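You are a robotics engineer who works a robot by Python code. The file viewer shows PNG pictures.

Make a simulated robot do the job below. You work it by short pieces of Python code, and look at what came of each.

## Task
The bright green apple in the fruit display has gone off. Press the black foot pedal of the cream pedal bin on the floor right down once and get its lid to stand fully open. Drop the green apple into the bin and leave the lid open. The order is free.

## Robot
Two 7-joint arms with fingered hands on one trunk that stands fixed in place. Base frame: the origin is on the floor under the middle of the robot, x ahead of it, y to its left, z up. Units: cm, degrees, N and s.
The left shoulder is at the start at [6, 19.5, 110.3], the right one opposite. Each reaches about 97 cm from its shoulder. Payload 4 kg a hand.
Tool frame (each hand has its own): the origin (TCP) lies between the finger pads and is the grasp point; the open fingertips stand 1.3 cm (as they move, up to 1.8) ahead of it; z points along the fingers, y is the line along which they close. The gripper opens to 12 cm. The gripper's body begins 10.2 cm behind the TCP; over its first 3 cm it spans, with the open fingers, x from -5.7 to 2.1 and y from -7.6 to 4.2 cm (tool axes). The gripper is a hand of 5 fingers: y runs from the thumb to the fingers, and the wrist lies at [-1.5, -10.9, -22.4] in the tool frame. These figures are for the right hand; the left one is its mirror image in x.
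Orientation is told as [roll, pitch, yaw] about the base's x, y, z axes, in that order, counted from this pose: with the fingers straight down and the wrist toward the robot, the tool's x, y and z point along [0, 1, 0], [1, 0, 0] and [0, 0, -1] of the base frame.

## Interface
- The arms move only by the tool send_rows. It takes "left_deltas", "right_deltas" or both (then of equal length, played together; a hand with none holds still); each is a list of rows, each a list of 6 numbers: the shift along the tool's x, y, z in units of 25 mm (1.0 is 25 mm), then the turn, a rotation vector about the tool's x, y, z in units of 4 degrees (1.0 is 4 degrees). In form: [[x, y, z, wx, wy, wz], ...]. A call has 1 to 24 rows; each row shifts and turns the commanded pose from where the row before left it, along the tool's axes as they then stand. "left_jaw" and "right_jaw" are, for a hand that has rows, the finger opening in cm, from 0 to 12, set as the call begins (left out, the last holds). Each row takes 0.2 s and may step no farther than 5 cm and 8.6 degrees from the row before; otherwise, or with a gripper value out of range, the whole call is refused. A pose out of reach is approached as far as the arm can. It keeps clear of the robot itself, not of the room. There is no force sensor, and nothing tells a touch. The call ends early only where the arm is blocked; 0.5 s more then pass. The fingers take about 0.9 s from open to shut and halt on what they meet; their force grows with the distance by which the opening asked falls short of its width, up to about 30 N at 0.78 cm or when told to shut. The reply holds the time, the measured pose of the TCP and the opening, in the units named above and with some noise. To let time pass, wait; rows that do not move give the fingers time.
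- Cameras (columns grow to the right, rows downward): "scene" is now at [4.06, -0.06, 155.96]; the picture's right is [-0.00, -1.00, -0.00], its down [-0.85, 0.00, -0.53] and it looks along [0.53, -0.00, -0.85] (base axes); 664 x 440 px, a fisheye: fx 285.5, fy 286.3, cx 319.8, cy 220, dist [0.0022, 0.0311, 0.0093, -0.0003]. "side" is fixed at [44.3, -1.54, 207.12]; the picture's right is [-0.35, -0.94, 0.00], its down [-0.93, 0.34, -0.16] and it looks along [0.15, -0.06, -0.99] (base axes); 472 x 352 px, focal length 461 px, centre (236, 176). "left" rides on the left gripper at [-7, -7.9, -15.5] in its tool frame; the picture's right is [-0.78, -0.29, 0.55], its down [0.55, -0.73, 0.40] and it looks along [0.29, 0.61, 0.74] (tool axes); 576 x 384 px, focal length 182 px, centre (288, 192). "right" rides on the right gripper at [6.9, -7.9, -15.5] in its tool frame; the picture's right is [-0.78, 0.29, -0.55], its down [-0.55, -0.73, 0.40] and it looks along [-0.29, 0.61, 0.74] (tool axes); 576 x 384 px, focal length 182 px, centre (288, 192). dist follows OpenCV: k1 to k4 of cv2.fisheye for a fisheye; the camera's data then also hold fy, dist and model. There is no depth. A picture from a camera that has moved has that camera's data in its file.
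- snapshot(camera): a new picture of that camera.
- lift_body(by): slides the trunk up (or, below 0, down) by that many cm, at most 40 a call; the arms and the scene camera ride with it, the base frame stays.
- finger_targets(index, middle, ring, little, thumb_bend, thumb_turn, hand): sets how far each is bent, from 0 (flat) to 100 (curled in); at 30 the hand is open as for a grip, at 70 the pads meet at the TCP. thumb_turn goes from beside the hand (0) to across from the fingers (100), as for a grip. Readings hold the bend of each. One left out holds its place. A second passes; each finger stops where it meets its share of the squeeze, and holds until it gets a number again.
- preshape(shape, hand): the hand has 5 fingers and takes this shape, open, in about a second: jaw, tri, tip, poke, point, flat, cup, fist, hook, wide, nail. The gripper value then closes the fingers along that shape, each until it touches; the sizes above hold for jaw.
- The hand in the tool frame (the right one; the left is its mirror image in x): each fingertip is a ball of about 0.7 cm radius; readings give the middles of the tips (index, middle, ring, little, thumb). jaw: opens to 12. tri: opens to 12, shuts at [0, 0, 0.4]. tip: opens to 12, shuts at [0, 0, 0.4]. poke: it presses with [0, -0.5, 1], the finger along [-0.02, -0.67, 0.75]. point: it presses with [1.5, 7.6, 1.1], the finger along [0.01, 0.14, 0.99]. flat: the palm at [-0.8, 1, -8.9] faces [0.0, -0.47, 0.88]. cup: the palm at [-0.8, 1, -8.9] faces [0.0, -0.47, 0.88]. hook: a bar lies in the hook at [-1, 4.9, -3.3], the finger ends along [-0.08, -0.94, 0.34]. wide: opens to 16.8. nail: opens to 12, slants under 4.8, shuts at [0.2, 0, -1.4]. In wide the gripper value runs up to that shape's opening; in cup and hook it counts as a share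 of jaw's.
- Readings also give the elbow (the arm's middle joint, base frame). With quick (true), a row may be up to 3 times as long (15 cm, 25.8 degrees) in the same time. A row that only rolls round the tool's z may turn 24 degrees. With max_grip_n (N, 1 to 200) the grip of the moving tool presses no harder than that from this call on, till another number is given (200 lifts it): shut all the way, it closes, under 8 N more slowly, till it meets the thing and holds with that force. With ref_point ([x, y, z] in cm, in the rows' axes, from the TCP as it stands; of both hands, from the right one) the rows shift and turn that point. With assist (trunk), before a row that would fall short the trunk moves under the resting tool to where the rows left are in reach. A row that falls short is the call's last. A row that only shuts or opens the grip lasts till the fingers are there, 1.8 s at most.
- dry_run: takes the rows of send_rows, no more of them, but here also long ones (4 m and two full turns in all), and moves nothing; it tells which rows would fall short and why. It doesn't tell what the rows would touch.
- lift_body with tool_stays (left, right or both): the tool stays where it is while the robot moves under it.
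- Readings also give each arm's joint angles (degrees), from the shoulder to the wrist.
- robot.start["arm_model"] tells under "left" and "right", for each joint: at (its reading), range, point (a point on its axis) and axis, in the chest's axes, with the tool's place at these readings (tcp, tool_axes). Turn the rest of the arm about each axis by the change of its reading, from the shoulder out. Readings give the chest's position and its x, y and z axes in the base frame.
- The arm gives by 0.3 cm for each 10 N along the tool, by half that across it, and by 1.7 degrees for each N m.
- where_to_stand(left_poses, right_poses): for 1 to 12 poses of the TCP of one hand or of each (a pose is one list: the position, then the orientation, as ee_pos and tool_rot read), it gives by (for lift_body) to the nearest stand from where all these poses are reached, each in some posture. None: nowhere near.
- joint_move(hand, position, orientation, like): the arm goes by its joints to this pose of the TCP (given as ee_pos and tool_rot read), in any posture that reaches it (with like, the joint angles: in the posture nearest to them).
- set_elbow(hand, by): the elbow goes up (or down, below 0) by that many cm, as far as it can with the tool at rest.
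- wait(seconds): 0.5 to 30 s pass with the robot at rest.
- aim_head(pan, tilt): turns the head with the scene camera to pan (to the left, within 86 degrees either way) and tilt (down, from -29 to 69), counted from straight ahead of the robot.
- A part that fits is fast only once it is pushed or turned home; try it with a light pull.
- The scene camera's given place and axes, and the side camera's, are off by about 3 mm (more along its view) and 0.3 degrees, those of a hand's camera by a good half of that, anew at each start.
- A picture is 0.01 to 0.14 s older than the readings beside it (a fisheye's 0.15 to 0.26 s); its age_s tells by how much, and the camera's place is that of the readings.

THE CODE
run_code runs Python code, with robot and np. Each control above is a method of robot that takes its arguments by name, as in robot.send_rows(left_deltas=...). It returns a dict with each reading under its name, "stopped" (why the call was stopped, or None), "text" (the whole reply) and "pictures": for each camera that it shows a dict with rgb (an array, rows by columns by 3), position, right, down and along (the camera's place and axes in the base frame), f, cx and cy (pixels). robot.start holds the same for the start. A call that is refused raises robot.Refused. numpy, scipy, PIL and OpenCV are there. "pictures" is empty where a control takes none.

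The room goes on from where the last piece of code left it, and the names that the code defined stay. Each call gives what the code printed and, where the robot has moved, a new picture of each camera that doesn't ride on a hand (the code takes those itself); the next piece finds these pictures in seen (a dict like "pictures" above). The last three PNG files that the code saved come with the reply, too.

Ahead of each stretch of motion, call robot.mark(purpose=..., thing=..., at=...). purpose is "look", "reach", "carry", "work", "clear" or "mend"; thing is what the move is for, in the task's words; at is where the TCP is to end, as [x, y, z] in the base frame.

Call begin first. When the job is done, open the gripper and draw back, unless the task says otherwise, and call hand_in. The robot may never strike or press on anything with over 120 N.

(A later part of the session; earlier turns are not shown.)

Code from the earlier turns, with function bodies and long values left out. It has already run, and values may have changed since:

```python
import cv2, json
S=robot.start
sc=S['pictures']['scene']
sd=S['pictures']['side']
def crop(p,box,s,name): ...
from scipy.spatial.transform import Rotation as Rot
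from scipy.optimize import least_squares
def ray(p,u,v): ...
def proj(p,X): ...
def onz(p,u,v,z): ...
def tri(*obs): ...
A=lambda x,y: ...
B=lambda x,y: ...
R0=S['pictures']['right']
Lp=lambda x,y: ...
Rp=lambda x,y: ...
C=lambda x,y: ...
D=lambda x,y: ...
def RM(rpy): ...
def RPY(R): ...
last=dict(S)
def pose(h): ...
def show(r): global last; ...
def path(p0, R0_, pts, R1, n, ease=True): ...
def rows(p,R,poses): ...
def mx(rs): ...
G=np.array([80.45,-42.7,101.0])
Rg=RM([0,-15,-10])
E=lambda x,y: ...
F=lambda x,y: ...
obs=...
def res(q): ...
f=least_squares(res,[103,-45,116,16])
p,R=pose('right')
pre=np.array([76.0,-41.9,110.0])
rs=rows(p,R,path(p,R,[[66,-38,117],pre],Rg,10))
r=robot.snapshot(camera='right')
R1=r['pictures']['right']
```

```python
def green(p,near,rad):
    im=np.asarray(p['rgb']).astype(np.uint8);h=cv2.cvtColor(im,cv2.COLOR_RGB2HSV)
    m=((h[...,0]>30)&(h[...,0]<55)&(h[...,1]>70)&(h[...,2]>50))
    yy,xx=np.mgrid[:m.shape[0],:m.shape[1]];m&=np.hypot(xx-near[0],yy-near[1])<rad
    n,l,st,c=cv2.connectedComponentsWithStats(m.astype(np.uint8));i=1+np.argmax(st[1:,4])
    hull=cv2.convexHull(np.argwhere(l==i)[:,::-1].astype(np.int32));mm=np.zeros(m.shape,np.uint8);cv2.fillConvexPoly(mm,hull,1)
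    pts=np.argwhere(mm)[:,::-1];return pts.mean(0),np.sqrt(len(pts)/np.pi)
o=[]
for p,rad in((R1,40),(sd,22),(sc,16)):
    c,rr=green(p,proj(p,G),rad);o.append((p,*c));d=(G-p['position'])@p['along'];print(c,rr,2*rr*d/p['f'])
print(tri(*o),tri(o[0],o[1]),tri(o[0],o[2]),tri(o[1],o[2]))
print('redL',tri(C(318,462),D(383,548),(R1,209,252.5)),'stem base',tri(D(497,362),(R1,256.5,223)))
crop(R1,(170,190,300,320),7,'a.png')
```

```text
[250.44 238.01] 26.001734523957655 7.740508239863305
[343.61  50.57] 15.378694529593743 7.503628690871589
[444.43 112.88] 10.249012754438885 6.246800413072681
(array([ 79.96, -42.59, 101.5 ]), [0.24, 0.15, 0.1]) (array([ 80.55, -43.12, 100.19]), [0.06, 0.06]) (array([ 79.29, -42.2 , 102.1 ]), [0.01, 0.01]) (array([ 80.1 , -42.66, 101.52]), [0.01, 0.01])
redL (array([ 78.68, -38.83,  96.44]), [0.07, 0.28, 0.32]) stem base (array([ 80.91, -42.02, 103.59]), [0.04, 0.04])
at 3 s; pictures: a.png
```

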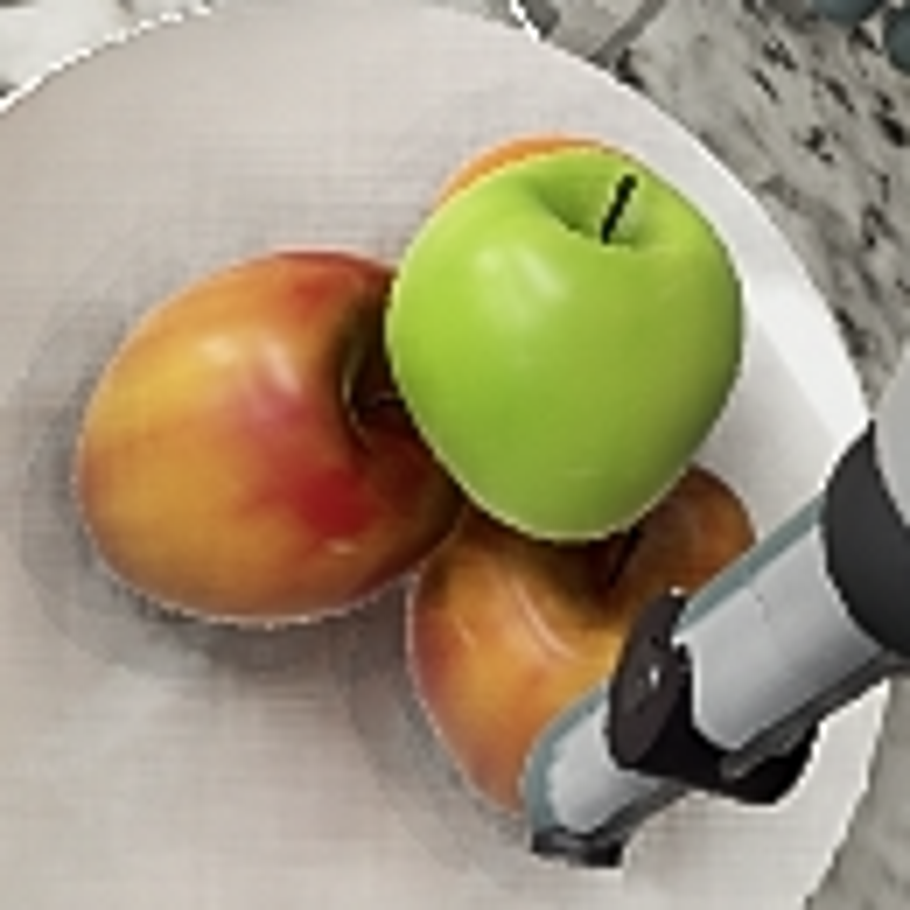

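```python
p,R=pose('right')
G=np.array([80.25,-42.45,101.0]); Rg=RM([0,-11,-10])
rs=rows(p,R,path(p,R,[[79.3,-42.3,108.0],G],Rg,7));print(mx(rs))
d=robot.dry_run(right_deltas=rs)['text'];print(d)
if d.startswith('every'):
    r=robot.send_rows(right_deltas=rs);show(r)
    R2=robot.snapshot(camera='right')['pictures']['right']
    crop(R2,(130,110,400,340),4,'a.png')
```

```text
(np.float64(1.9183038081544115), np.float64(0.7111046633731644))
every row is in reach
right fingertips at the last pose, as now bent (base frame): [[86.5, -42.9, 101.7], [86.2, -44.6, 101.7], [85.9, -46.1, 102.2], [85.6, -47.7, 103.8], [74.4, -41.4, 99.5]]
  stopped None
  t 5.3
  left_ee_pos [59.92, 21.83, 116.47]
  left_tool_rot [0.0, 0.1, 0.0]
  left_opening 11.96
  left_shape jaw
  left_bend [30.0, 30.0, 30.0, 30.0, 30.0, 97.0]
  left_fingertips [[-0.58, 6.73, 0.53], [1.09, 6.69, 0.5], [2.73, 6.82, 0.03], [4.3, 6.92, -1.76], [0.02, -6.71, 0.27]]
  left_joint angles [-18.2, 5.7, -3.5, 107.1, -39.9, 40.1, 32.9]
  left_elbow [13.11, 29.72, 143.68]
  right_ee_pos [80.35, -42.33, 100.9]
  right_tool_rot [0.0, -11.3, -10.3]
  right_opening 10.76
  right_shape jaw
  right_bend [34.0, 34.0, 34.0, 34.0, 33.0, 97.0]
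  right_fingertips [[0.61, 6.03, 0.44], [-1.09, 6.04, 0.55], [-2.73, 6.18, -0.05], [-4.36, 6.54, -1.53], [-0.04, -6.19, 0.27]]
  right_joint angles [10.6, 40.1, -1.4, 74.5, -43.6, 15.8, 27.0]
  right_elbow [31.24, -32.42, 131.78]
  right joints allow a turn about the tool's z of [80.0, -50.0]
  trunk travel left (down, up) [-52.5, 6.5]
  chest position [0.14, -0.05, 110.28]
  head pan, tilt [-0.3, 58.2]
at 5 s; pictures: scene, side, a.png
```

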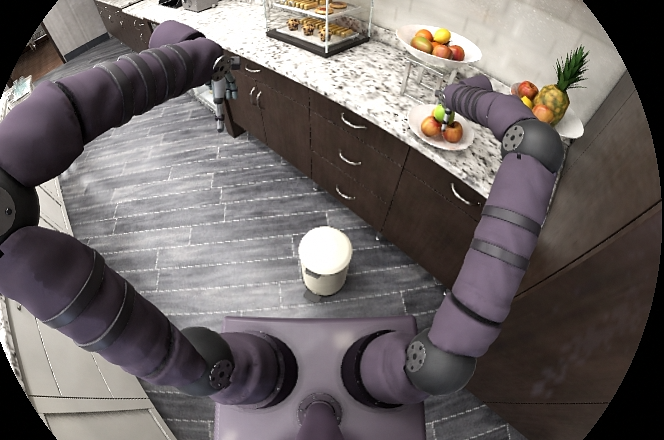

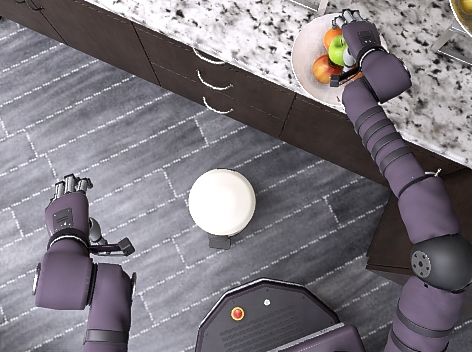

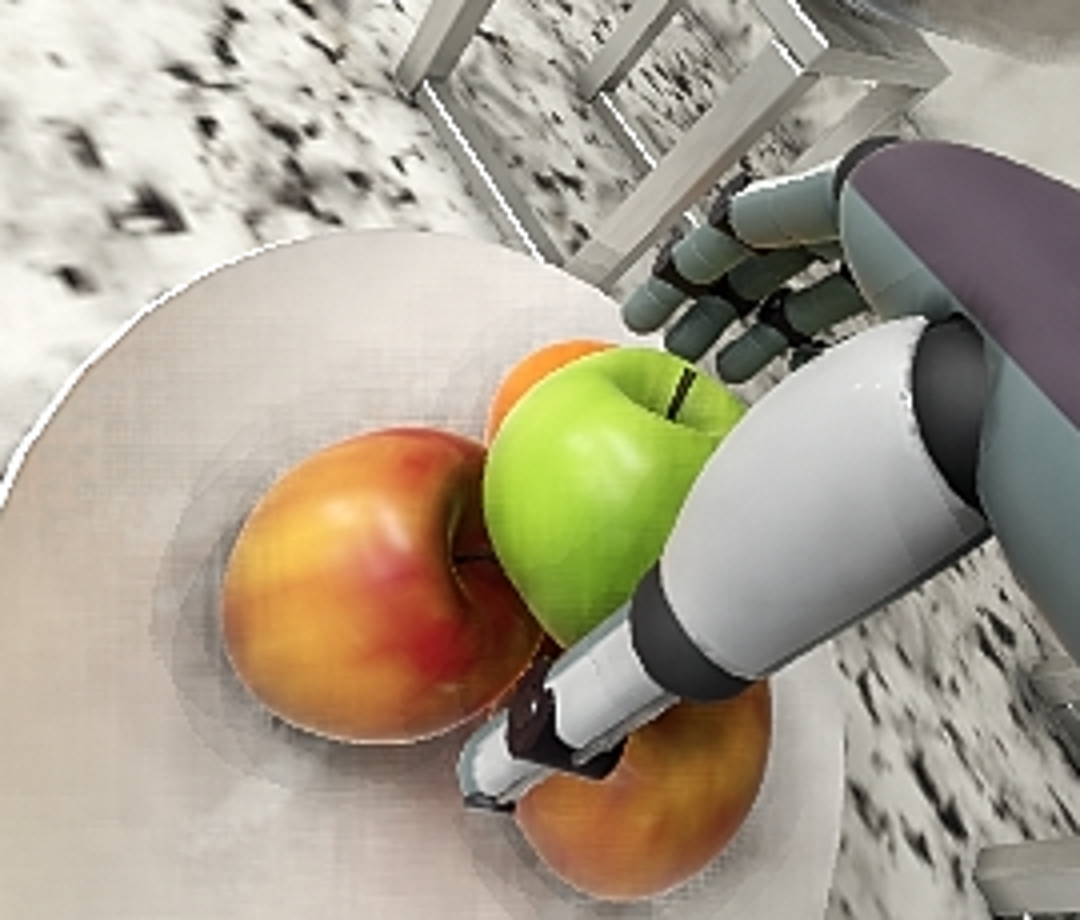

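```python
print('stem base',tri((R1,256.5,223.7),(R2,130+672/4-.5,110+415/4-.5),D(497,362)))
print('redL',tri((R1,209,252.5),(R2,130+392/4-.5,110+585/4-.5)))
r=robot.send_rows(right_deltas=[[0]*6],right_jaw=0,max_grip_n=15);show(r)
R3=robot.snapshot(camera='right')['pictures']['right']
crop(R3,(130,110,400,340),4,'a.png')
```

```text
stem base (array([ 80.75, -41.94, 103.88]), [0.15, 0.11, 0.1])
redL (array([ 77.67, -38.42,  98.06]), [0.12, 0.12])
  stopped None
  t 8.3
  left_ee_pos [59.93, 21.82, 116.47]
  left_tool_rot [0.0, 0.1, 0.0]
  left_opening 11.96
  left_shape jaw
  left_bend [30.0, 30.0, 30.0, 30.0, 30.0, 97.0]
  left_fingertips [[-0.58, 6.73, 0.53], [1.09, 6.69, 0.5], [2.73, 6.82, 0.03], [4.3, 6.92, -1.76], [0.02, -6.71, 0.27]]
  left_joint angles [-18.2, 5.8, -3.5, 107.1, -39.8, 40.1, 32.9]
  left_elbow [13.11, 29.72, 143.68]
  right_ee_pos [80.4, -42.26, 100.88]
  right_tool_rot [0.0, -11.3, -10.2]
  right_opening 5.49
  right_shape jaw
  right_bend [52.0, 51.0, 56.0, 57.0, 52.0, 100.0]
  right_fingertips [[0.66, 3.37, 0.48], [-1.1, 3.62, 0.43], [-2.83, 3.01, 0.0], [-4.2, 3.03, -1.5], [0.19, -3.86, 0.35]]
  right_joint angles [10.7, 40.3, -1.1, 74.2, -43.6, 16.1, 26.9]
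  right_elbow [31.26, -32.39, 131.61]
  right joints allow a turn about the tool's z of [80.0, -50.0]
  trunk travel left (down, up) [-52.5, 6.5]
  chest position [0.14, -0.05, 110.28]
  head pan, tilt [-0.3, 58.2]
at 8 s; pictures: scene, side, a.png
```

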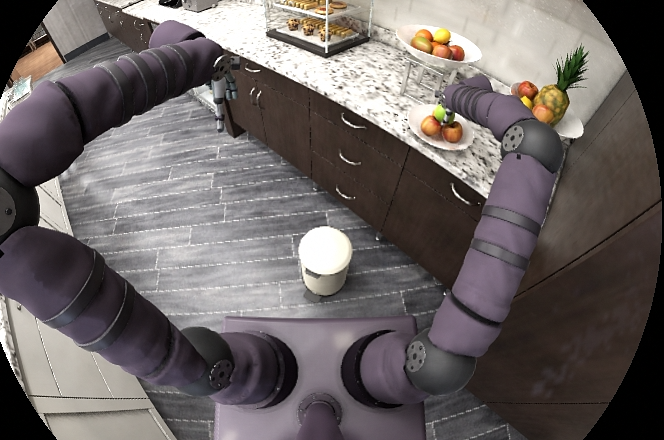

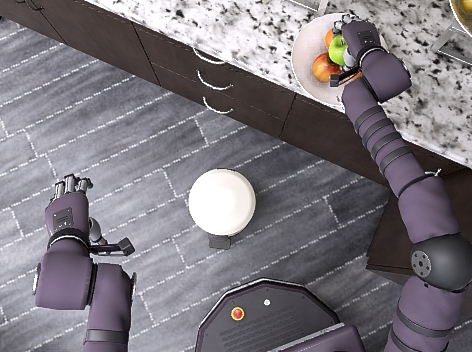

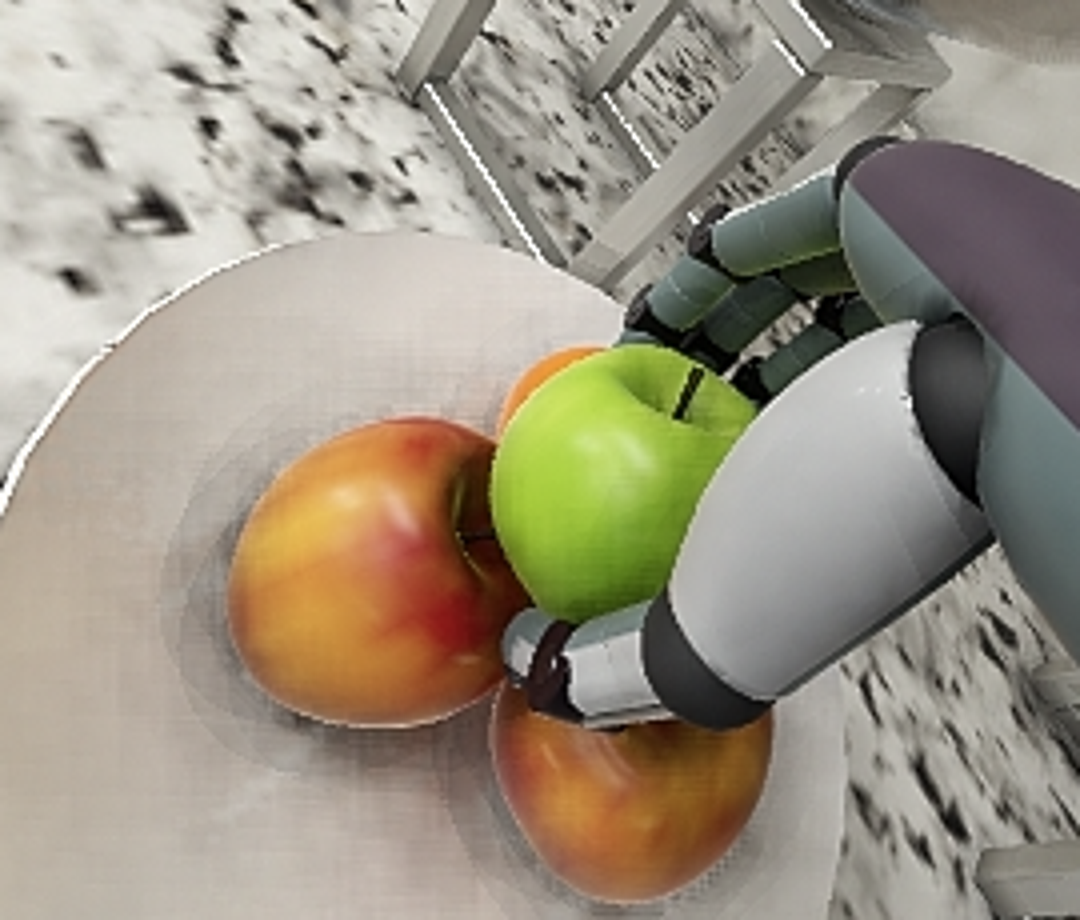

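```python
p,R=pose('right')
W=np.array([56,-18,105.]); Rw=RM([0,-5,8])
robot.mark(purpose='carry',thing='green apple',at=W.tolist())
up=p+np.array([-0.5,0.1,3.0])
ps=[(p+(up-p)*a,R) for a in(.2,.55,1)]+path(up,R,[up+[-1.2,0.3,8],[66,-28,110],W],Rw,13)
rs=rows(p,R,ps);print(mx(rs),np.array([q for q,_ in ps]))
d=robot.dry_run(right_deltas=rs)['text'];print(d)
if d.startswith('every'):
    r=robot.send_rows(right_deltas=rs);show(r)
    R4=robot.snapshot(camera='right')['pictures']['right']
    crop(R4,(0,0,576,384),2,'a.png')
# pedal poses
Rl=RM([0,14,-52]); tipL=np.array([-1.5,7.6,1.1])
BC=np.array([63.4,-2.85]); uo=np.array([np.cos(np.radians(153.3)),np.sin(np.radians(153.3))])
pp=BC+uo*16.1
P=[list(np.r_[pp,z]-Rl@tipL)+[0,14,-52] for z in(12,4,0)]
print(np.array(P))
print(robot.where_to_stand(left_poses=P,right_poses=[[62,-3,30,0,0,10]])['text'])
```

```text
(np.float64(3.20403450904281), np.float64(1.673987889567435)) [[ 80.3  -42.24 101.48]
 [ 80.12 -42.2  102.53]
 [ 79.9  -42.16 103.88]
 [ 79.55 -41.95 105.26]
 [ 78.31 -40.87 107.19]
 [ 76.25 -38.85 108.54]
 [ 74.04 -36.61 109.14]
 [ 71.82 -34.31 109.32]
 [ 69.6  -32.   109.22]
 [ 67.39 -29.7  108.91]
 [ 65.19 -27.42 108.44]
 [ 63.01 -25.15 107.83]
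 [ 60.84 -22.91 107.09]
 [ 58.68 -20.71 106.24]
 [ 56.96 -18.97 105.47]
 [ 56.   -18.   105.  ]]
every row is in reach
right fingertips at the last pose, as now bent (base frame): [[59.3, -17.1, 105.0], [59.7, -18.8, 105.0], [59.3, -20.6, 105.5], [59.4, -22.0, 107.0], [52.2, -18.6, 104.5]]
  stopped None
  t 12.1
  left_ee_pos [59.94, 21.86, 116.45]
  left_tool_rot [0.0, 0.1, 0.0]
  left_opening 11.96
  left_shape jaw
  left_bend [30.0, 30.0, 30.0, 30.0, 30.0, 97.0]
  left_fingertips [[-0.58, 6.73, 0.53], [1.09, 6.69, 0.5], [2.73, 6.82, 0.03], [4.3, 6.92, -1.76], [0.02, -6.71, 0.27]]
  left_joint angles [-18.1, 5.9, -3.5, 106.9, -39.8, 40.1, 32.9]
  left_elbow [13.15, 29.51, 143.53]
  right_ee_pos [55.86, -18.16, 105.26]
  right_tool_rot [0.1, -4.9, 8.1]
  right_opening 5.38
  right_shape jaw
  right_bend [52.0, 51.0, 55.0, 57.0, 52.0, 100.0]
  right_fingertips [[0.66, 3.39, 0.53], [-1.1, 3.62, 0.43], [-2.83, 3.01, 0.0], [-4.2, 3.03, -1.5], [0.04, -3.74, 0.39]]
  right_joint angles [-12.2, 3.3, -5.1, 133.5, -81.5, 14.1, 67.4]
  right_elbow [11.73, -30.72, 143.49]
  right joints allow a turn about the tool's z of [190.0, 0.0]
  trunk travel left (down, up) [-52.5, 6.5]
  chest position [0.1, 0.02, 110.35]
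  head pan, tilt [-0.3, 58.2]
[[ 45.82  10.91  14.91   0.    14.   -52.  ]
 [ 45.82  10.91   6.91   0.    14.   -52.  ]
 [ 45.82  10.91   2.91   0.    14.   -52.  ]]
by: -40.0
at 12 s; pictures: scene, side, a.png
```

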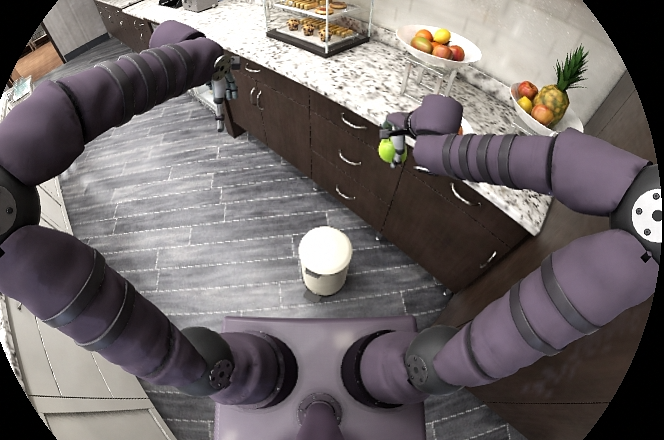

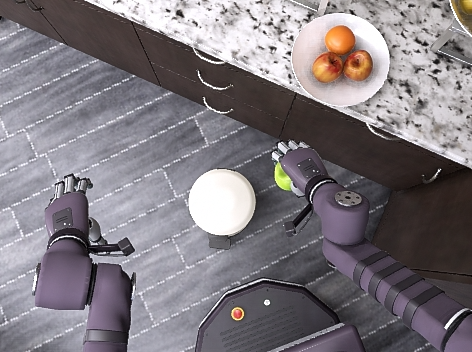

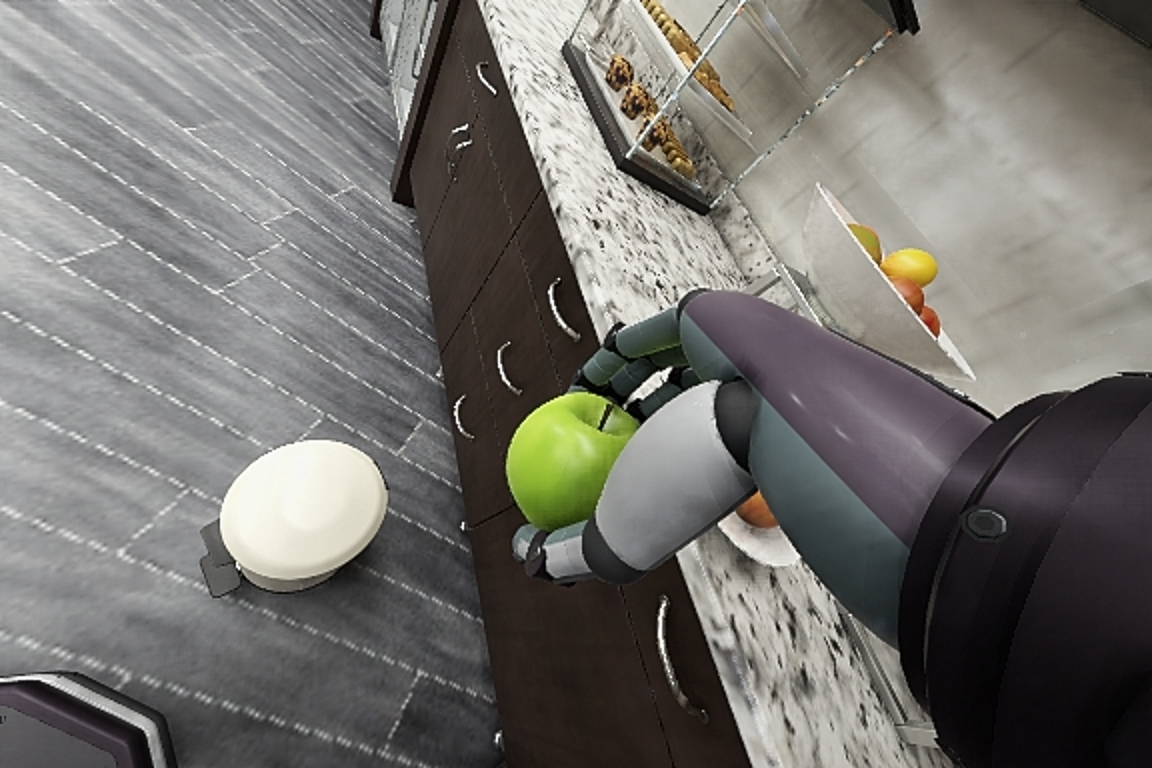

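```python
AM=S['arm_model']
def fk(h,q,cz):
    m=AM[h];T=np.eye(4);pts=[]
    for a,pt,ax,qq in zip(m['at'],m['point'],m['axis'],q):
        pts.append((T@np.r_[pt,1])[:3]+[0.15,0,cz])
        Rr=Rot.from_rotvec(np.array(ax)/np.linalg.norm(ax)*np.radians(qq-a)).as_matrix();M=np.eye(4);M[:3,:3]=Rr;M[:3,3]=np.array(pt)-Rr@np.array(pt);T=T@M
    return (T@np.r_[m['tcp'],1])[:3]+[0.15,0,cz],T[:3,:3]@np.array(m['tool_axes']).T,pts
print(fk('right',last['right_joint angles'],110.35)[0],last['right_ee_pos'])
def ik(h,p,R,q0,cz):
    rg=np.array(AM[h]['range']);q0=np.clip(q0,rg[:,0]+2.1,rg[:,1]-2.1)
    def f(q):
        a,B_,_=fk(h,q,cz);return np.r_[a-p,Rot.from_matrix(B_.T@R).as_rotvec(degrees=True)*.5,(q-q0)*.003]
    s=least_squares(f,q0,bounds=(rg[:,0]+2,rg[:,1]-2));return s.x,np.linalg.norm(s.fun[:6])
for dz in(40,48):
    cz=110.35-dz;q=np.array(last['left_joint angles']);p,R=pose('left');p=p-[0,0,dz]
    e=np.r_[pp,10]-Rl@tipL
    ps=path(p,R,[[46,20,45],e],Rl,16)+path(e,Rl,[e-[0,0,10.5]],Rl,3)
    for i,(a,B_) in enumerate(ps):
        q,err=ik('left',a,B_,q,cz)
        if i%3==0: 
            pts=fk('left',q,cz)[2];print(dz,a,q.round(0),round(err,2),'elb',pts[3],'wr',pts[5])
    q=np.array(last['right_joint angles']);p,R=pose('right');p=p-[0,0,dz]
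    for i,(a,B_) in enumerate(path(p,R,[[62,-4,55],[62,-3,31]],RM([0,5,10]),10)):
        q,err=ik('right',a,B_,q,cz)
        if i%3==0: 
            pts=fk('right',q,cz)[2];print('R',dz,a,q.round(0),round(err,2),'elb',pts[3],'wr',pts[5])
```

```text
[ 55.72 -18.13 105.6 ] [55.86, -18.16, 105.26]
40 [59.11 21.74 74.56] [-18.   6.  -4. 110. -40.  37.  32.] 0.0 elb [ 13.02  29.54 103.63] wr [48.5  23.47 97.02]
40 [54.48 20.69 62.61] [-16.   7.  -8. 128. -50.  19.  34.] 0.0 elb [ 13.8   29.79 103.38] wr [45.27 23.67 85.56]
40 [50.56 18.96 49.52] [-42.  27. -44. 138. -50. -11.  29.] 0.0 elb [ 21.34  20.05 102.33] wr [43.08 22.97 72.94]
40 [47.78 16.58 36.24] [-36.  53. -40. 136. -40. -32.  18.] 0.0 elb [31.5  11.16 93.55] wr [42.23 21.27 60.06]
40 [46.21 13.56 22.89] [-31.  76. -33. 124. -35. -40.  11.] 0.0 elb [37.12  6.22 80.98] wr [42.69 18.56 47.03]
40 [45.82 10.91 12.91] [-27.  91. -30. 109. -36. -39.   8.] 0.0 elb [38.13  4.56 71.52] wr [43.85 15.87 37.23]
40 [45.82 10.91  2.41] [-20. 107. -29.  91. -34. -36.   8.] 0.0 elb [37.48  5.94 61.31] wr [43.85 15.87 26.73]
R 40 [ 56.54 -16.59  64.05] [-12.   7.  -5. 133. -89.  14.  75.] 0.0 elb [ 13.74 -30.03 103.3 ] wr [ 44.35 -19.89  85.52]
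R 40 [59.9  -8.68 54.39] [  -6.   26.    2.  126. -119.   18.  107.] 0.0 elb [ 24.79 -27.66  99.28] wr [ 48.97 -11.9   76.54]
R 40 [61.67 -4.17 41.38] [  -0.   48.    7.  116. -134.   25.  118.] 0.0 elb [ 34.58 -26.13  90.24] wr [52.13 -7.28 64.18]
R 40 [62. -3. 31.] [   4.   63.    7.  106. -141.   28.  121.] 0.0 elb [ 39.06 -25.32  81.73] wr [53.53 -6.01 54.23]
48 [59.02 21.73 66.87] [-18.   6.  -4. 110. -40.  38.  32.] 0.0 elb [12.88 29.57 95.65] wr [48.4  23.46 89.33]
48 [54.03 20.55 56.67] [-16.   5.  -6. 127. -46.  23.  30.] 0.0 elb [12.49 30.09 95.57] wr [44.82 23.53 79.62]
48 [50.09 18.66 45.26] [-40.  17. -39. 139. -56.  -1.  33.] 0.01 elb [17.61 24.37 95.51] wr [42.62 22.68 68.68]
48 [47.51 16.22 33.56] [-40.  42. -41. 139. -45. -24.  21.] 0.0 elb [27.24 14.25 90.27] wr [41.96 20.91 57.38]
48 [46.14 13.32 21.75] [-34.  64. -35. 131. -40. -35.  13.] 0.0 elb [34.48  7.89 80.02] wr [42.63 18.31 45.9 ]
48 [45.82 10.91 12.91] [-31.  79. -31. 120. -40. -37.   9.] 0.0 elb [37.12  5.21 71.58] wr [43.85 15.87 37.23]
48 [45.82 10.91  2.41] [-25.  95. -29. 105. -35. -38.   8.] 0.0 elb [38.3   4.92 61.16] wr [43.85 15.87 26.73]
R 48 [ 56.56 -16.54  56.92] [-13.   6.  -5. 132. -83.  15.  70.] 0.0 elb [ 13.34 -29.99  95.41] wr [ 44.37 -19.84  78.39]
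R 48 [60.12 -8.13 50.9 ] [-16.  22.  -3. 125. -97.  18.  89.] 0.0 elb [ 22.11 -25.97  93.27] wr [ 49.2  -11.35  73.05]
R 48 [61.74 -3.96 39.91] [  -9.   39.    2.  118. -118.   21.  109.] 0.0 elb [ 30.85 -24.25  87.19] wr [52.21 -7.07 62.71]
R 48 [62. -3. 31.] [  -3.   52.    5.  112. -129.   24.  116.] 0.0 elb [ 35.92 -24.21  80.76] wr [53.53 -6.01 54.23]
at 12 s; pictures: none, as the robot has not moved
```

```python
robot.mark(purpose='reach',thing='black foot pedal of the bin',at=[45.8,10.9,8.0])
r=robot.lift_body(by=-40);show(r)
r=robot.preshape(shape='point',hand='left');show(r)
p,R=pose('left')
e=np.r_[pp,10]-Rl@tipL
ps=path(p,R,[[60,27,48],[46,19,30],e],Rl,18)
rs=rows(p,R,ps);print(mx(rs))
print(robot.dry_run(left_deltas=rs)['text'])
rs2=rows(p,R,ps+path(e,Rl,[e-[0,0,11]],Rl,4))
print(robot.dry_run(left_deltas=rs2)['text'])
L1=robot.snapshot(camera='left')['pictures']['left'];crop(L1,(0,0,576,384),2,'a.png')
R5=robot.snapshot(camera='right')['pictures']['right'];crop(R5,(0,0,576,384),2,'b.png')
```

```text
stopped None
  t 17.6
  left_ee_pos [59.78, 21.78, 76.54]
  left_tool_rot [0.0, 0.1, 0.0]
  left_opening 11.96
  left_shape jaw
  left_bend [30.0, 30.0, 30.0, 30.0, 30.0, 97.0]
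  left_fingertips [[-0.58, 6.73, 0.53], [1.09, 6.69, 0.5], [2.73, 6.82, 0.03], [4.3, 6.92, -1.76], [0.02, -6.71, 0.27]]
  left_joint angles [-18.6, 5.9, -3.9, 106.8, -39.7, 40.2, 32.8]
  left_elbow [13.1, 29.69, 103.37]
  right_ee_pos [55.84, -18.13, 65.28]
  right_tool_rot [0.1, -4.9, 8.1]
  right_opening 5.42
  right_shape jaw
  right_bend [52.0, 51.0, 55.0, 57.0, 52.0, 100.0]
  right_fingertips [[0.56, 3.43, 0.45], [-1.1, 3.62, 0.43], [-2.83, 3.01, 0.0], [-4.2, 3.03, -1.5], [-0.03, -3.69, 0.46]]
  right_joint angles [-11.2, 3.3, -4.0, 133.4, -80.9, 14.3, 67.0]
  right_elbow [11.52, -30.49, 103.29]
  trunk travel left (down, up) [-12.5, 46.5]
  chest position [0.12, -0.03, 70.34]
  head pan, tilt [-0.3, 58.2]
  stopped None
  t 19.2
  left_ee_pos [59.78, 21.85, 76.54]
  left_tool_rot [0.0, 0.1, 0.0]
  left_opening 0.01
  left_shape point
  left_bend [22.0, 97.0, 98.0, 97.0, 91.0, 61.0]
  left_fingertips [[-1.53, 7.93, 0.2], [0.89, -1.23, -6.28], [2.47, -1.35, -7.19], [3.73, -1.37, -7.56], [-1.98, 4.83, -3.02]]
  left_joint angles [-18.6, 5.9, -4.0, 107.0, -39.8, 40.1, 32.9]
  left_elbow [13.1, 29.69, 103.37]
  right_ee_pos [55.84, -18.14, 65.23]
  right_tool_rot [0.1, -4.9, 8.1]
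  right_opening 5.42
  right_shape jaw
  right_bend [52.0, 51.0, 55.0, 57.0, 52.0, 100.0]
  right_fingertips [[0.56, 3.43, 0.45], [-1.1, 3.62, 0.43], [-2.83, 3.01, 0.0], [-4.2, 3.03, -1.5], [-0.03, -3.69, 0.46]]
  right_joint angles [-11.2, 3.3, -4.0, 133.4, -81.1, 14.3, 67.1]
  right_elbow [11.96, -30.49, 103.31]
  trunk travel left (down, up) [-12.5, 46.5]
  chest position [0.11, -0.03, 70.33]
  head pan, tilt [-0.3, 58.2]
(np.float64(4.101233651018644), np.float64(3.2545791902109373))
every row is in reach
left fingertips at the last pose, as now bent (base frame): [[49.5, 3.9, 10.8], [46.9, 11.2, 19.3], [48.0, 12.1, 20.2], [49.1, 12.8, 20.5], [47.7, 5.4, 14.6]]
every row is in reach
left fingertips at the last pose, as now bent (base frame): [[49.6, 3.9, -0.3], [46.9, 11.1, 8.3], [48.1, 12.0, 9.2], [49.2, 12.8, 9.5], [47.7, 5.4, 3.6]]
at 19 s; pictures: scene, side, a.png, b.png
```

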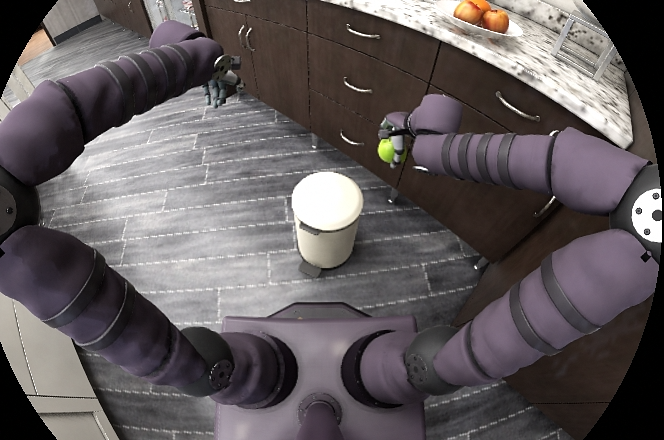

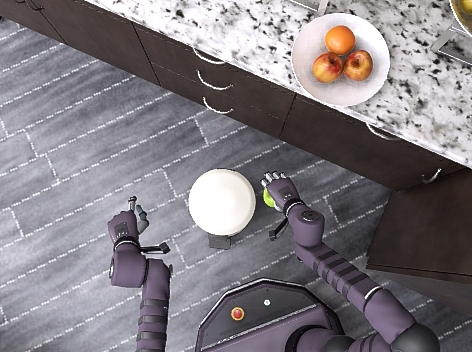

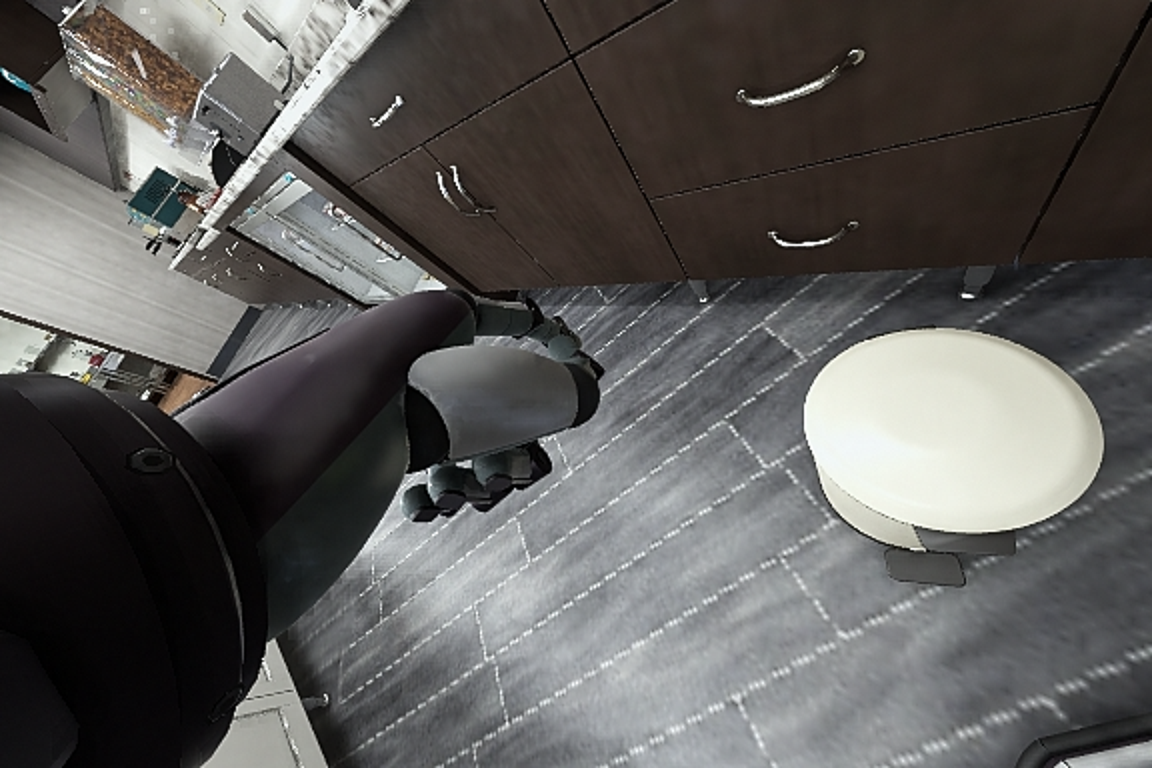

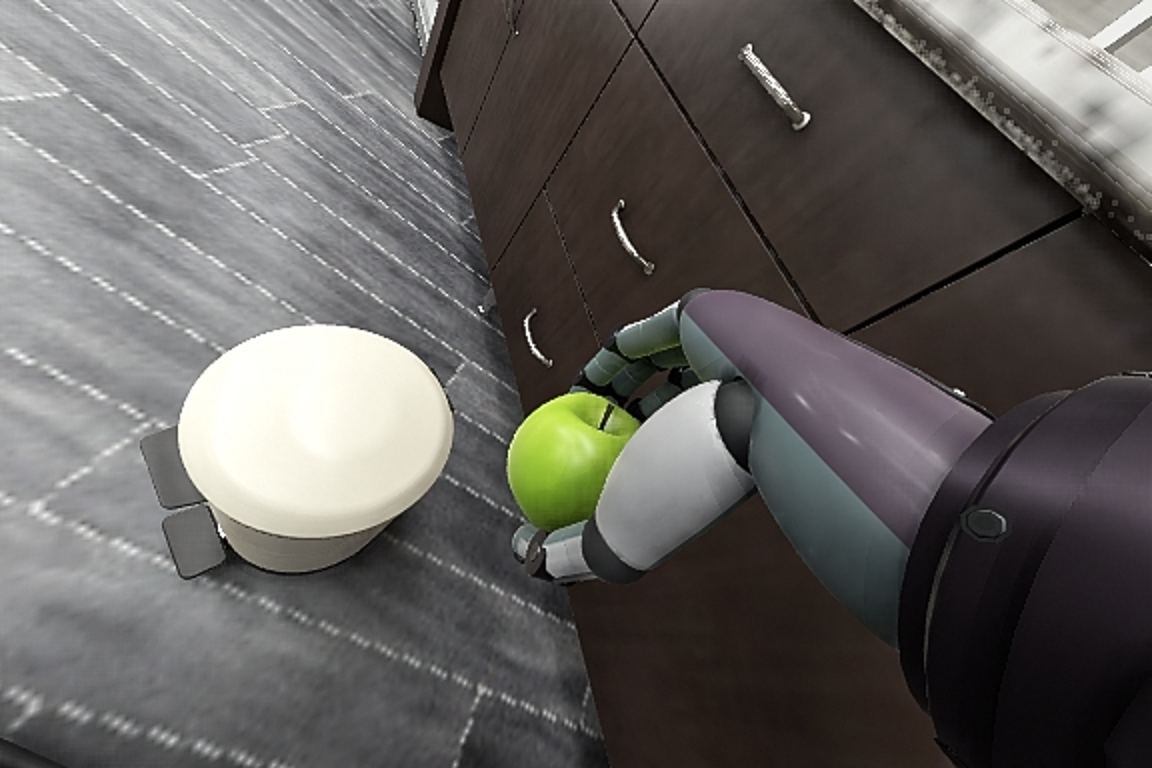

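```python
sc2=seen['scene']
crop(sc2,(285,210,345,285),12,'a.png')
crop(L1,(430,250,520,305),11,'b.png')
crop(R5,(60,205,130,300),10,'c.png')
```

```text
at 19 s; pictures: a.png, b.png, c.png
```

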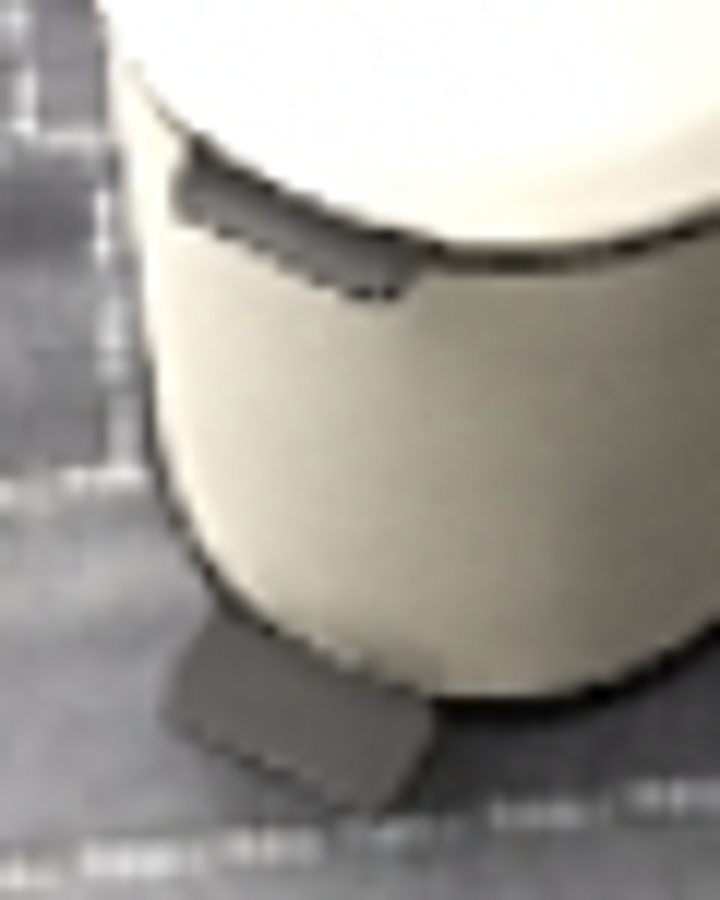

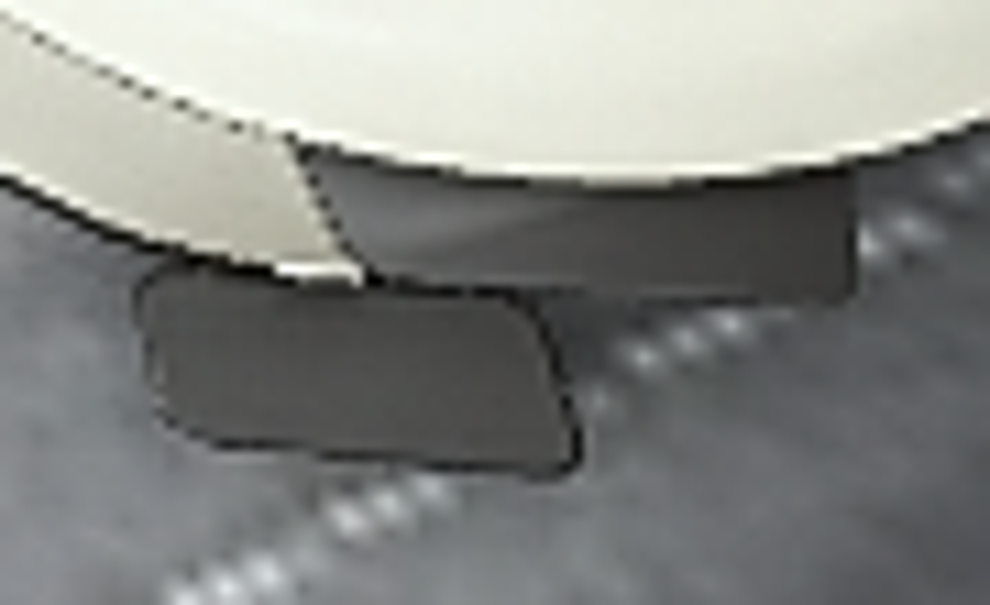

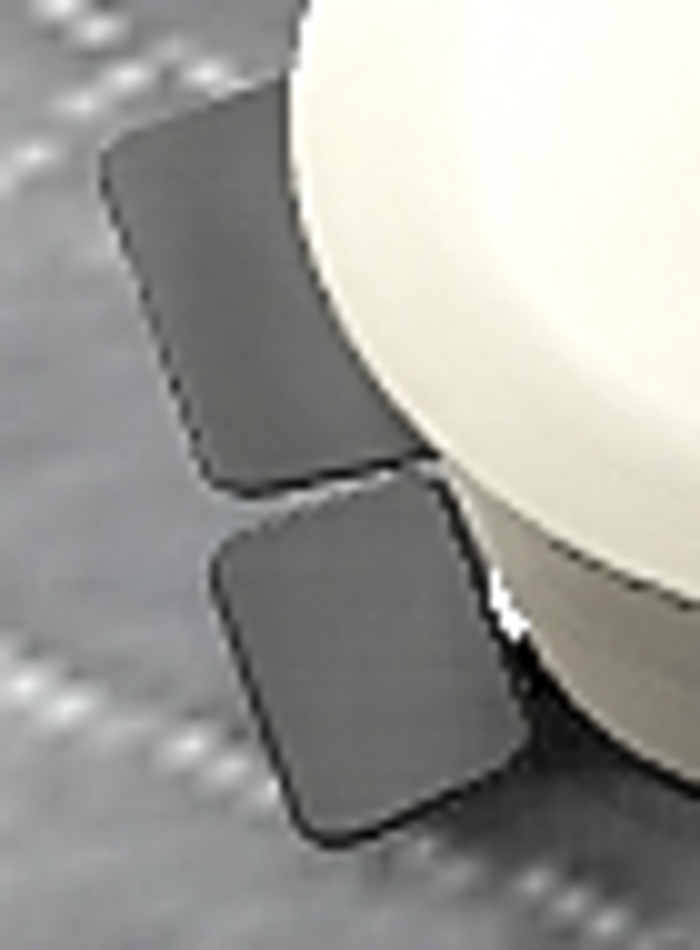

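```python
a_=lambda x,y:(sc2,285+x/12-.5,210+y/12-.5);b_=lambda x,y:(L1,430+x/11-.5,250+y/11-.5);c_=lambda x,y:(R5,60+x/10-.5,205+y/10-.5)
cs=[]
for nm,o in [('outL',(a_(152,718),b_(165,440),c_(205,545))),('outR',(a_(372,822),b_(590,478),c_(315,855))),('inR',(a_(442,700),b_(530,295),c_(540,750))),('inL',(a_(222,597),b_(122,265),c_(430,460)))]:
    t=tri(*o);cs.append(t[0]);print(nm,t,tri(o[1],o[2]),(t[0][:2]-BC)@uo)
print(np.mean(cs,0))
print('tab',tri(a_(168,210),b_(355,278),c_(95,150)),tri(a_(392,308),b_(855,305),c_(220,500)))
```

```text
outL (array([49.59,  9.27,  2.81]), [0.25, 0.32, 0.2]) (array([49.68,  9.07,  4.11]), [0.06, 0.06]) 17.783205136032098
outR (array([45.38,  1.03,  3.55]), [0.57, 0.52, 0.06]) (array([45.52,  0.75,  4.77]), [0.1, 0.1]) 17.841910132297308
inR (array([49.63, -1.14,  4.19]), [0.28, 0.35, 0.09]) (array([49.68, -1.26,  4.95]), [0.17, 0.17]) 13.070059504907505
inL (array([53.92,  7.01,  3.61]), [0.19, 0.34, 0.27]) (array([53.94,  6.96,  4.63]), [0.23, 0.23]) 12.899446087700637
[49.63  4.04  3.54]
tab (array([51.63,  6.64, 34.86]), [0.19, 0.25, 0.08]) (array([48.58,  0.59, 34.9 ]), [0.19, 0.27, 0.18])
at 19 s; pictures: none, as the robot has not moved
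```

```python
tipC=np.array([-1.53,7.93,0.2])
pp=np.array([49.65,4.0])+uo*0.4
e=np.r_[pp,8.5]-Rl@tipC
p,R=pose('left')
ps=path(p,R,[[58,28,46],[43,18,28],e],Rl,20)
HP=[([-1.53,7.93,0.2],.8),([-1.5,6.5,-4],1),([-1.5,3.7,-7.5],1.3),([4.5,3.3,-8],1.3),([4.3,2,-3],1),([-7,-7.9,-15.5],3),([1.5,-10.9,-22.4],7),([1.5,-5,-16],5)]
def clr(ps):
    for q,Q in ps:
        c=[]
        for h,rad in HP:
            X=q+Q@np.array(h);rr=np.hypot(*(X[:2]-BC));Rb=15.5 if X[2]>30 else 12.8
            c.append(np.hypot(max(rr-Rb,0),max(X[2]-37,0))-rad)
        print(q,np.array(c).round(1))
clr(ps[6:])
rs=rows(p,R,ps);print(mx(rs))
d=robot.dry_run(left_deltas=rs)['text'];print(d)
```

```text
[55.81 23.63 53.42] [16.3 20.2 23.7 26.7 23.3 31.3 36.8 31.1]
[54.76 23.34 49.8 ] [12.7 16.6 20.2 23.3 20.2 28.2 33.8 27.9]
[53.63 22.88 46.22] [ 9.3 13.  16.7 20.  17.4 25.3 30.8 24.8]
[52.46 22.27 42.68] [ 6.2  9.6 13.3 16.7 14.8 22.5 27.8 21.7]
[51.25 21.5  39.17] [ 4.   6.4 10.1 13.6 12.5 20.  25.  18.8]
[50.06 20.6  35.7 ] [ 3.3  3.9  7.2 10.8 10.9 17.6 22.2 15.9]
[48.91 19.56 32.26] [ 2.7  3.1  5.1  8.4 10.  15.6 19.4 13.2]
[47.83 18.4  28.82] [ 4.9  2.6  4.3  6.9  9.1 14.  16.7 10.7]
[46.89 17.13 25.38] [ 4.4  4.8  3.9  5.8 10.8 12.7 14.1  8.5]
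[46.13 15.77 21.94] [ 4.   4.4  6.1  7.3  9.8 12.  11.5  6.8]
[45.63 14.36 18.47] [ 3.6  3.9  5.5  6.   8.6 11.7  9.1  5.7]
[45.45 12.91 14.98] [ 3.1  3.3  4.9  4.6  7.3 11.2  7.   4.5]
[45.59 11.77 12.18] [ 2.5  2.7  4.2  3.4  6.1 13.2  5.6  6.1]
[45.79 11.15 10.61] [ 2.2  2.3  3.7  2.7  5.4 12.8  4.8  5.4]
(np.float64(3.7815720029320365), np.float64(2.9027327912692154))
every row is in reach
left fingertips at the last pose, as now bent (base frame): [[49.4, 4.2, 8.5], [46.8, 11.4, 17.0], [48.0, 12.3, 17.9], [49.0, 13.1, 18.2], [47.6, 5.7, 12.3]]
at 19 s; pictures: scene, side
```

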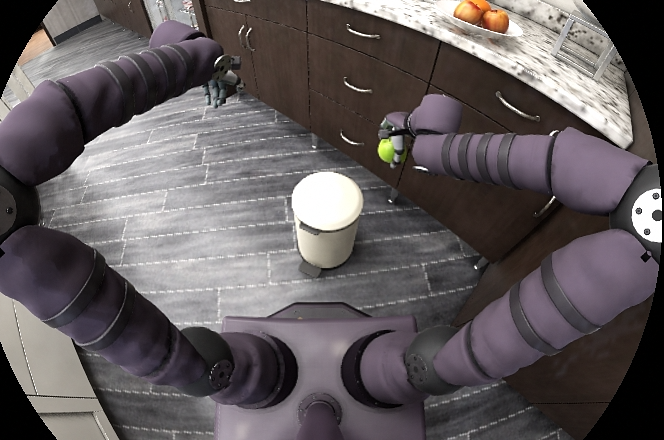

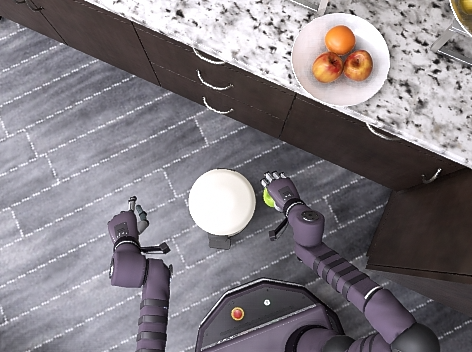

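```python
ps=path(p,R,[[56,29,46],[41,20,26],e],Rl,20)
rs=rows(p,R,ps);print(mx(rs))
d=robot.dry_run(left_deltas=rs)['text'];print(d)
if d.startswith('every'):
    robot.mark(purpose='reach',thing='black foot pedal of the bin',at=e.round(1).tolist())
    r=robot.send_rows(left_deltas=rs);show(r)
    L2=robot.snapshot(camera='left')['pictures']['left'];crop(L2,(0,0,576,384),2,'a.png')
    R6=robot.snapshot(camera='right')['pictures']['right'];crop(R6,(0,120,288,384),4,'b.png')
    p,R=pose('left');print('tip',p+R@np.array(last['left_fingertips'][0]))
```

```text
(np.float64(3.822776481213517), np.float64(2.9027327912692154))
every row is in reach
left fingertips at the last pose, as now bent (base frame): [[49.4, 4.2, 8.5], [46.8, 11.4, 17.0], [48.0, 12.3, 17.9], [49.0, 13.1, 18.2], [47.6, 5.7, 12.3]]
  stopped None
  t 24.2
  left_ee_pos [45.85, 11.27, 10.51]
  left_tool_rot [0.0, 14.1, -52.2]
  left_opening 0.01
  left_shape point
  left_bend [25.0, 100.0, 100.0, 100.0, 99.0, 88.0]
  left_fingertips [[-1.52, 7.46, 0.42], [0.95, -1.12, -6.73], [2.42, -1.17, -7.56], [3.68, -1.16, -7.99], [-1.97, 4.58, -3.0]]
  left_joint angles [-17.8, 89.2, -22.5, 105.3, -32.1, -31.9, -4.7]
  left_elbow [39.9, 9.71, 70.72]
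  right_ee_pos [55.75, -18.12, 65.22]
  right_tool_rot [0.1, -4.9, 8.1]
  right_opening 5.37
  right_shape jaw
  right_bend [52.0, 51.0, 55.0, 57.0, 52.0, 100.0]
  right_fingertips [[0.56, 3.43, 0.45], [-1.1, 3.62, 0.43], [-2.7, 3.02, -0.05], [-4.2, 3.03, -1.5], [-0.03, -3.69, 0.46]]
  right_joint angles [-11.3, 3.2, -3.9, 133.3, -80.1, 14.5, 66.2]
  right_elbow [11.61, -30.59, 103.61]
  left joints allow a turn about the tool's z of [300.0, -70.0]
  trunk travel left (down, up) [-12.5, 46.5]
  chest position [0.08, -0.08, 70.18]
  head pan, tilt [-0.3, 58.2]
tip [49.02  4.7   8.29]
at 24 s; pictures: scene, side, a.png, b.png
```

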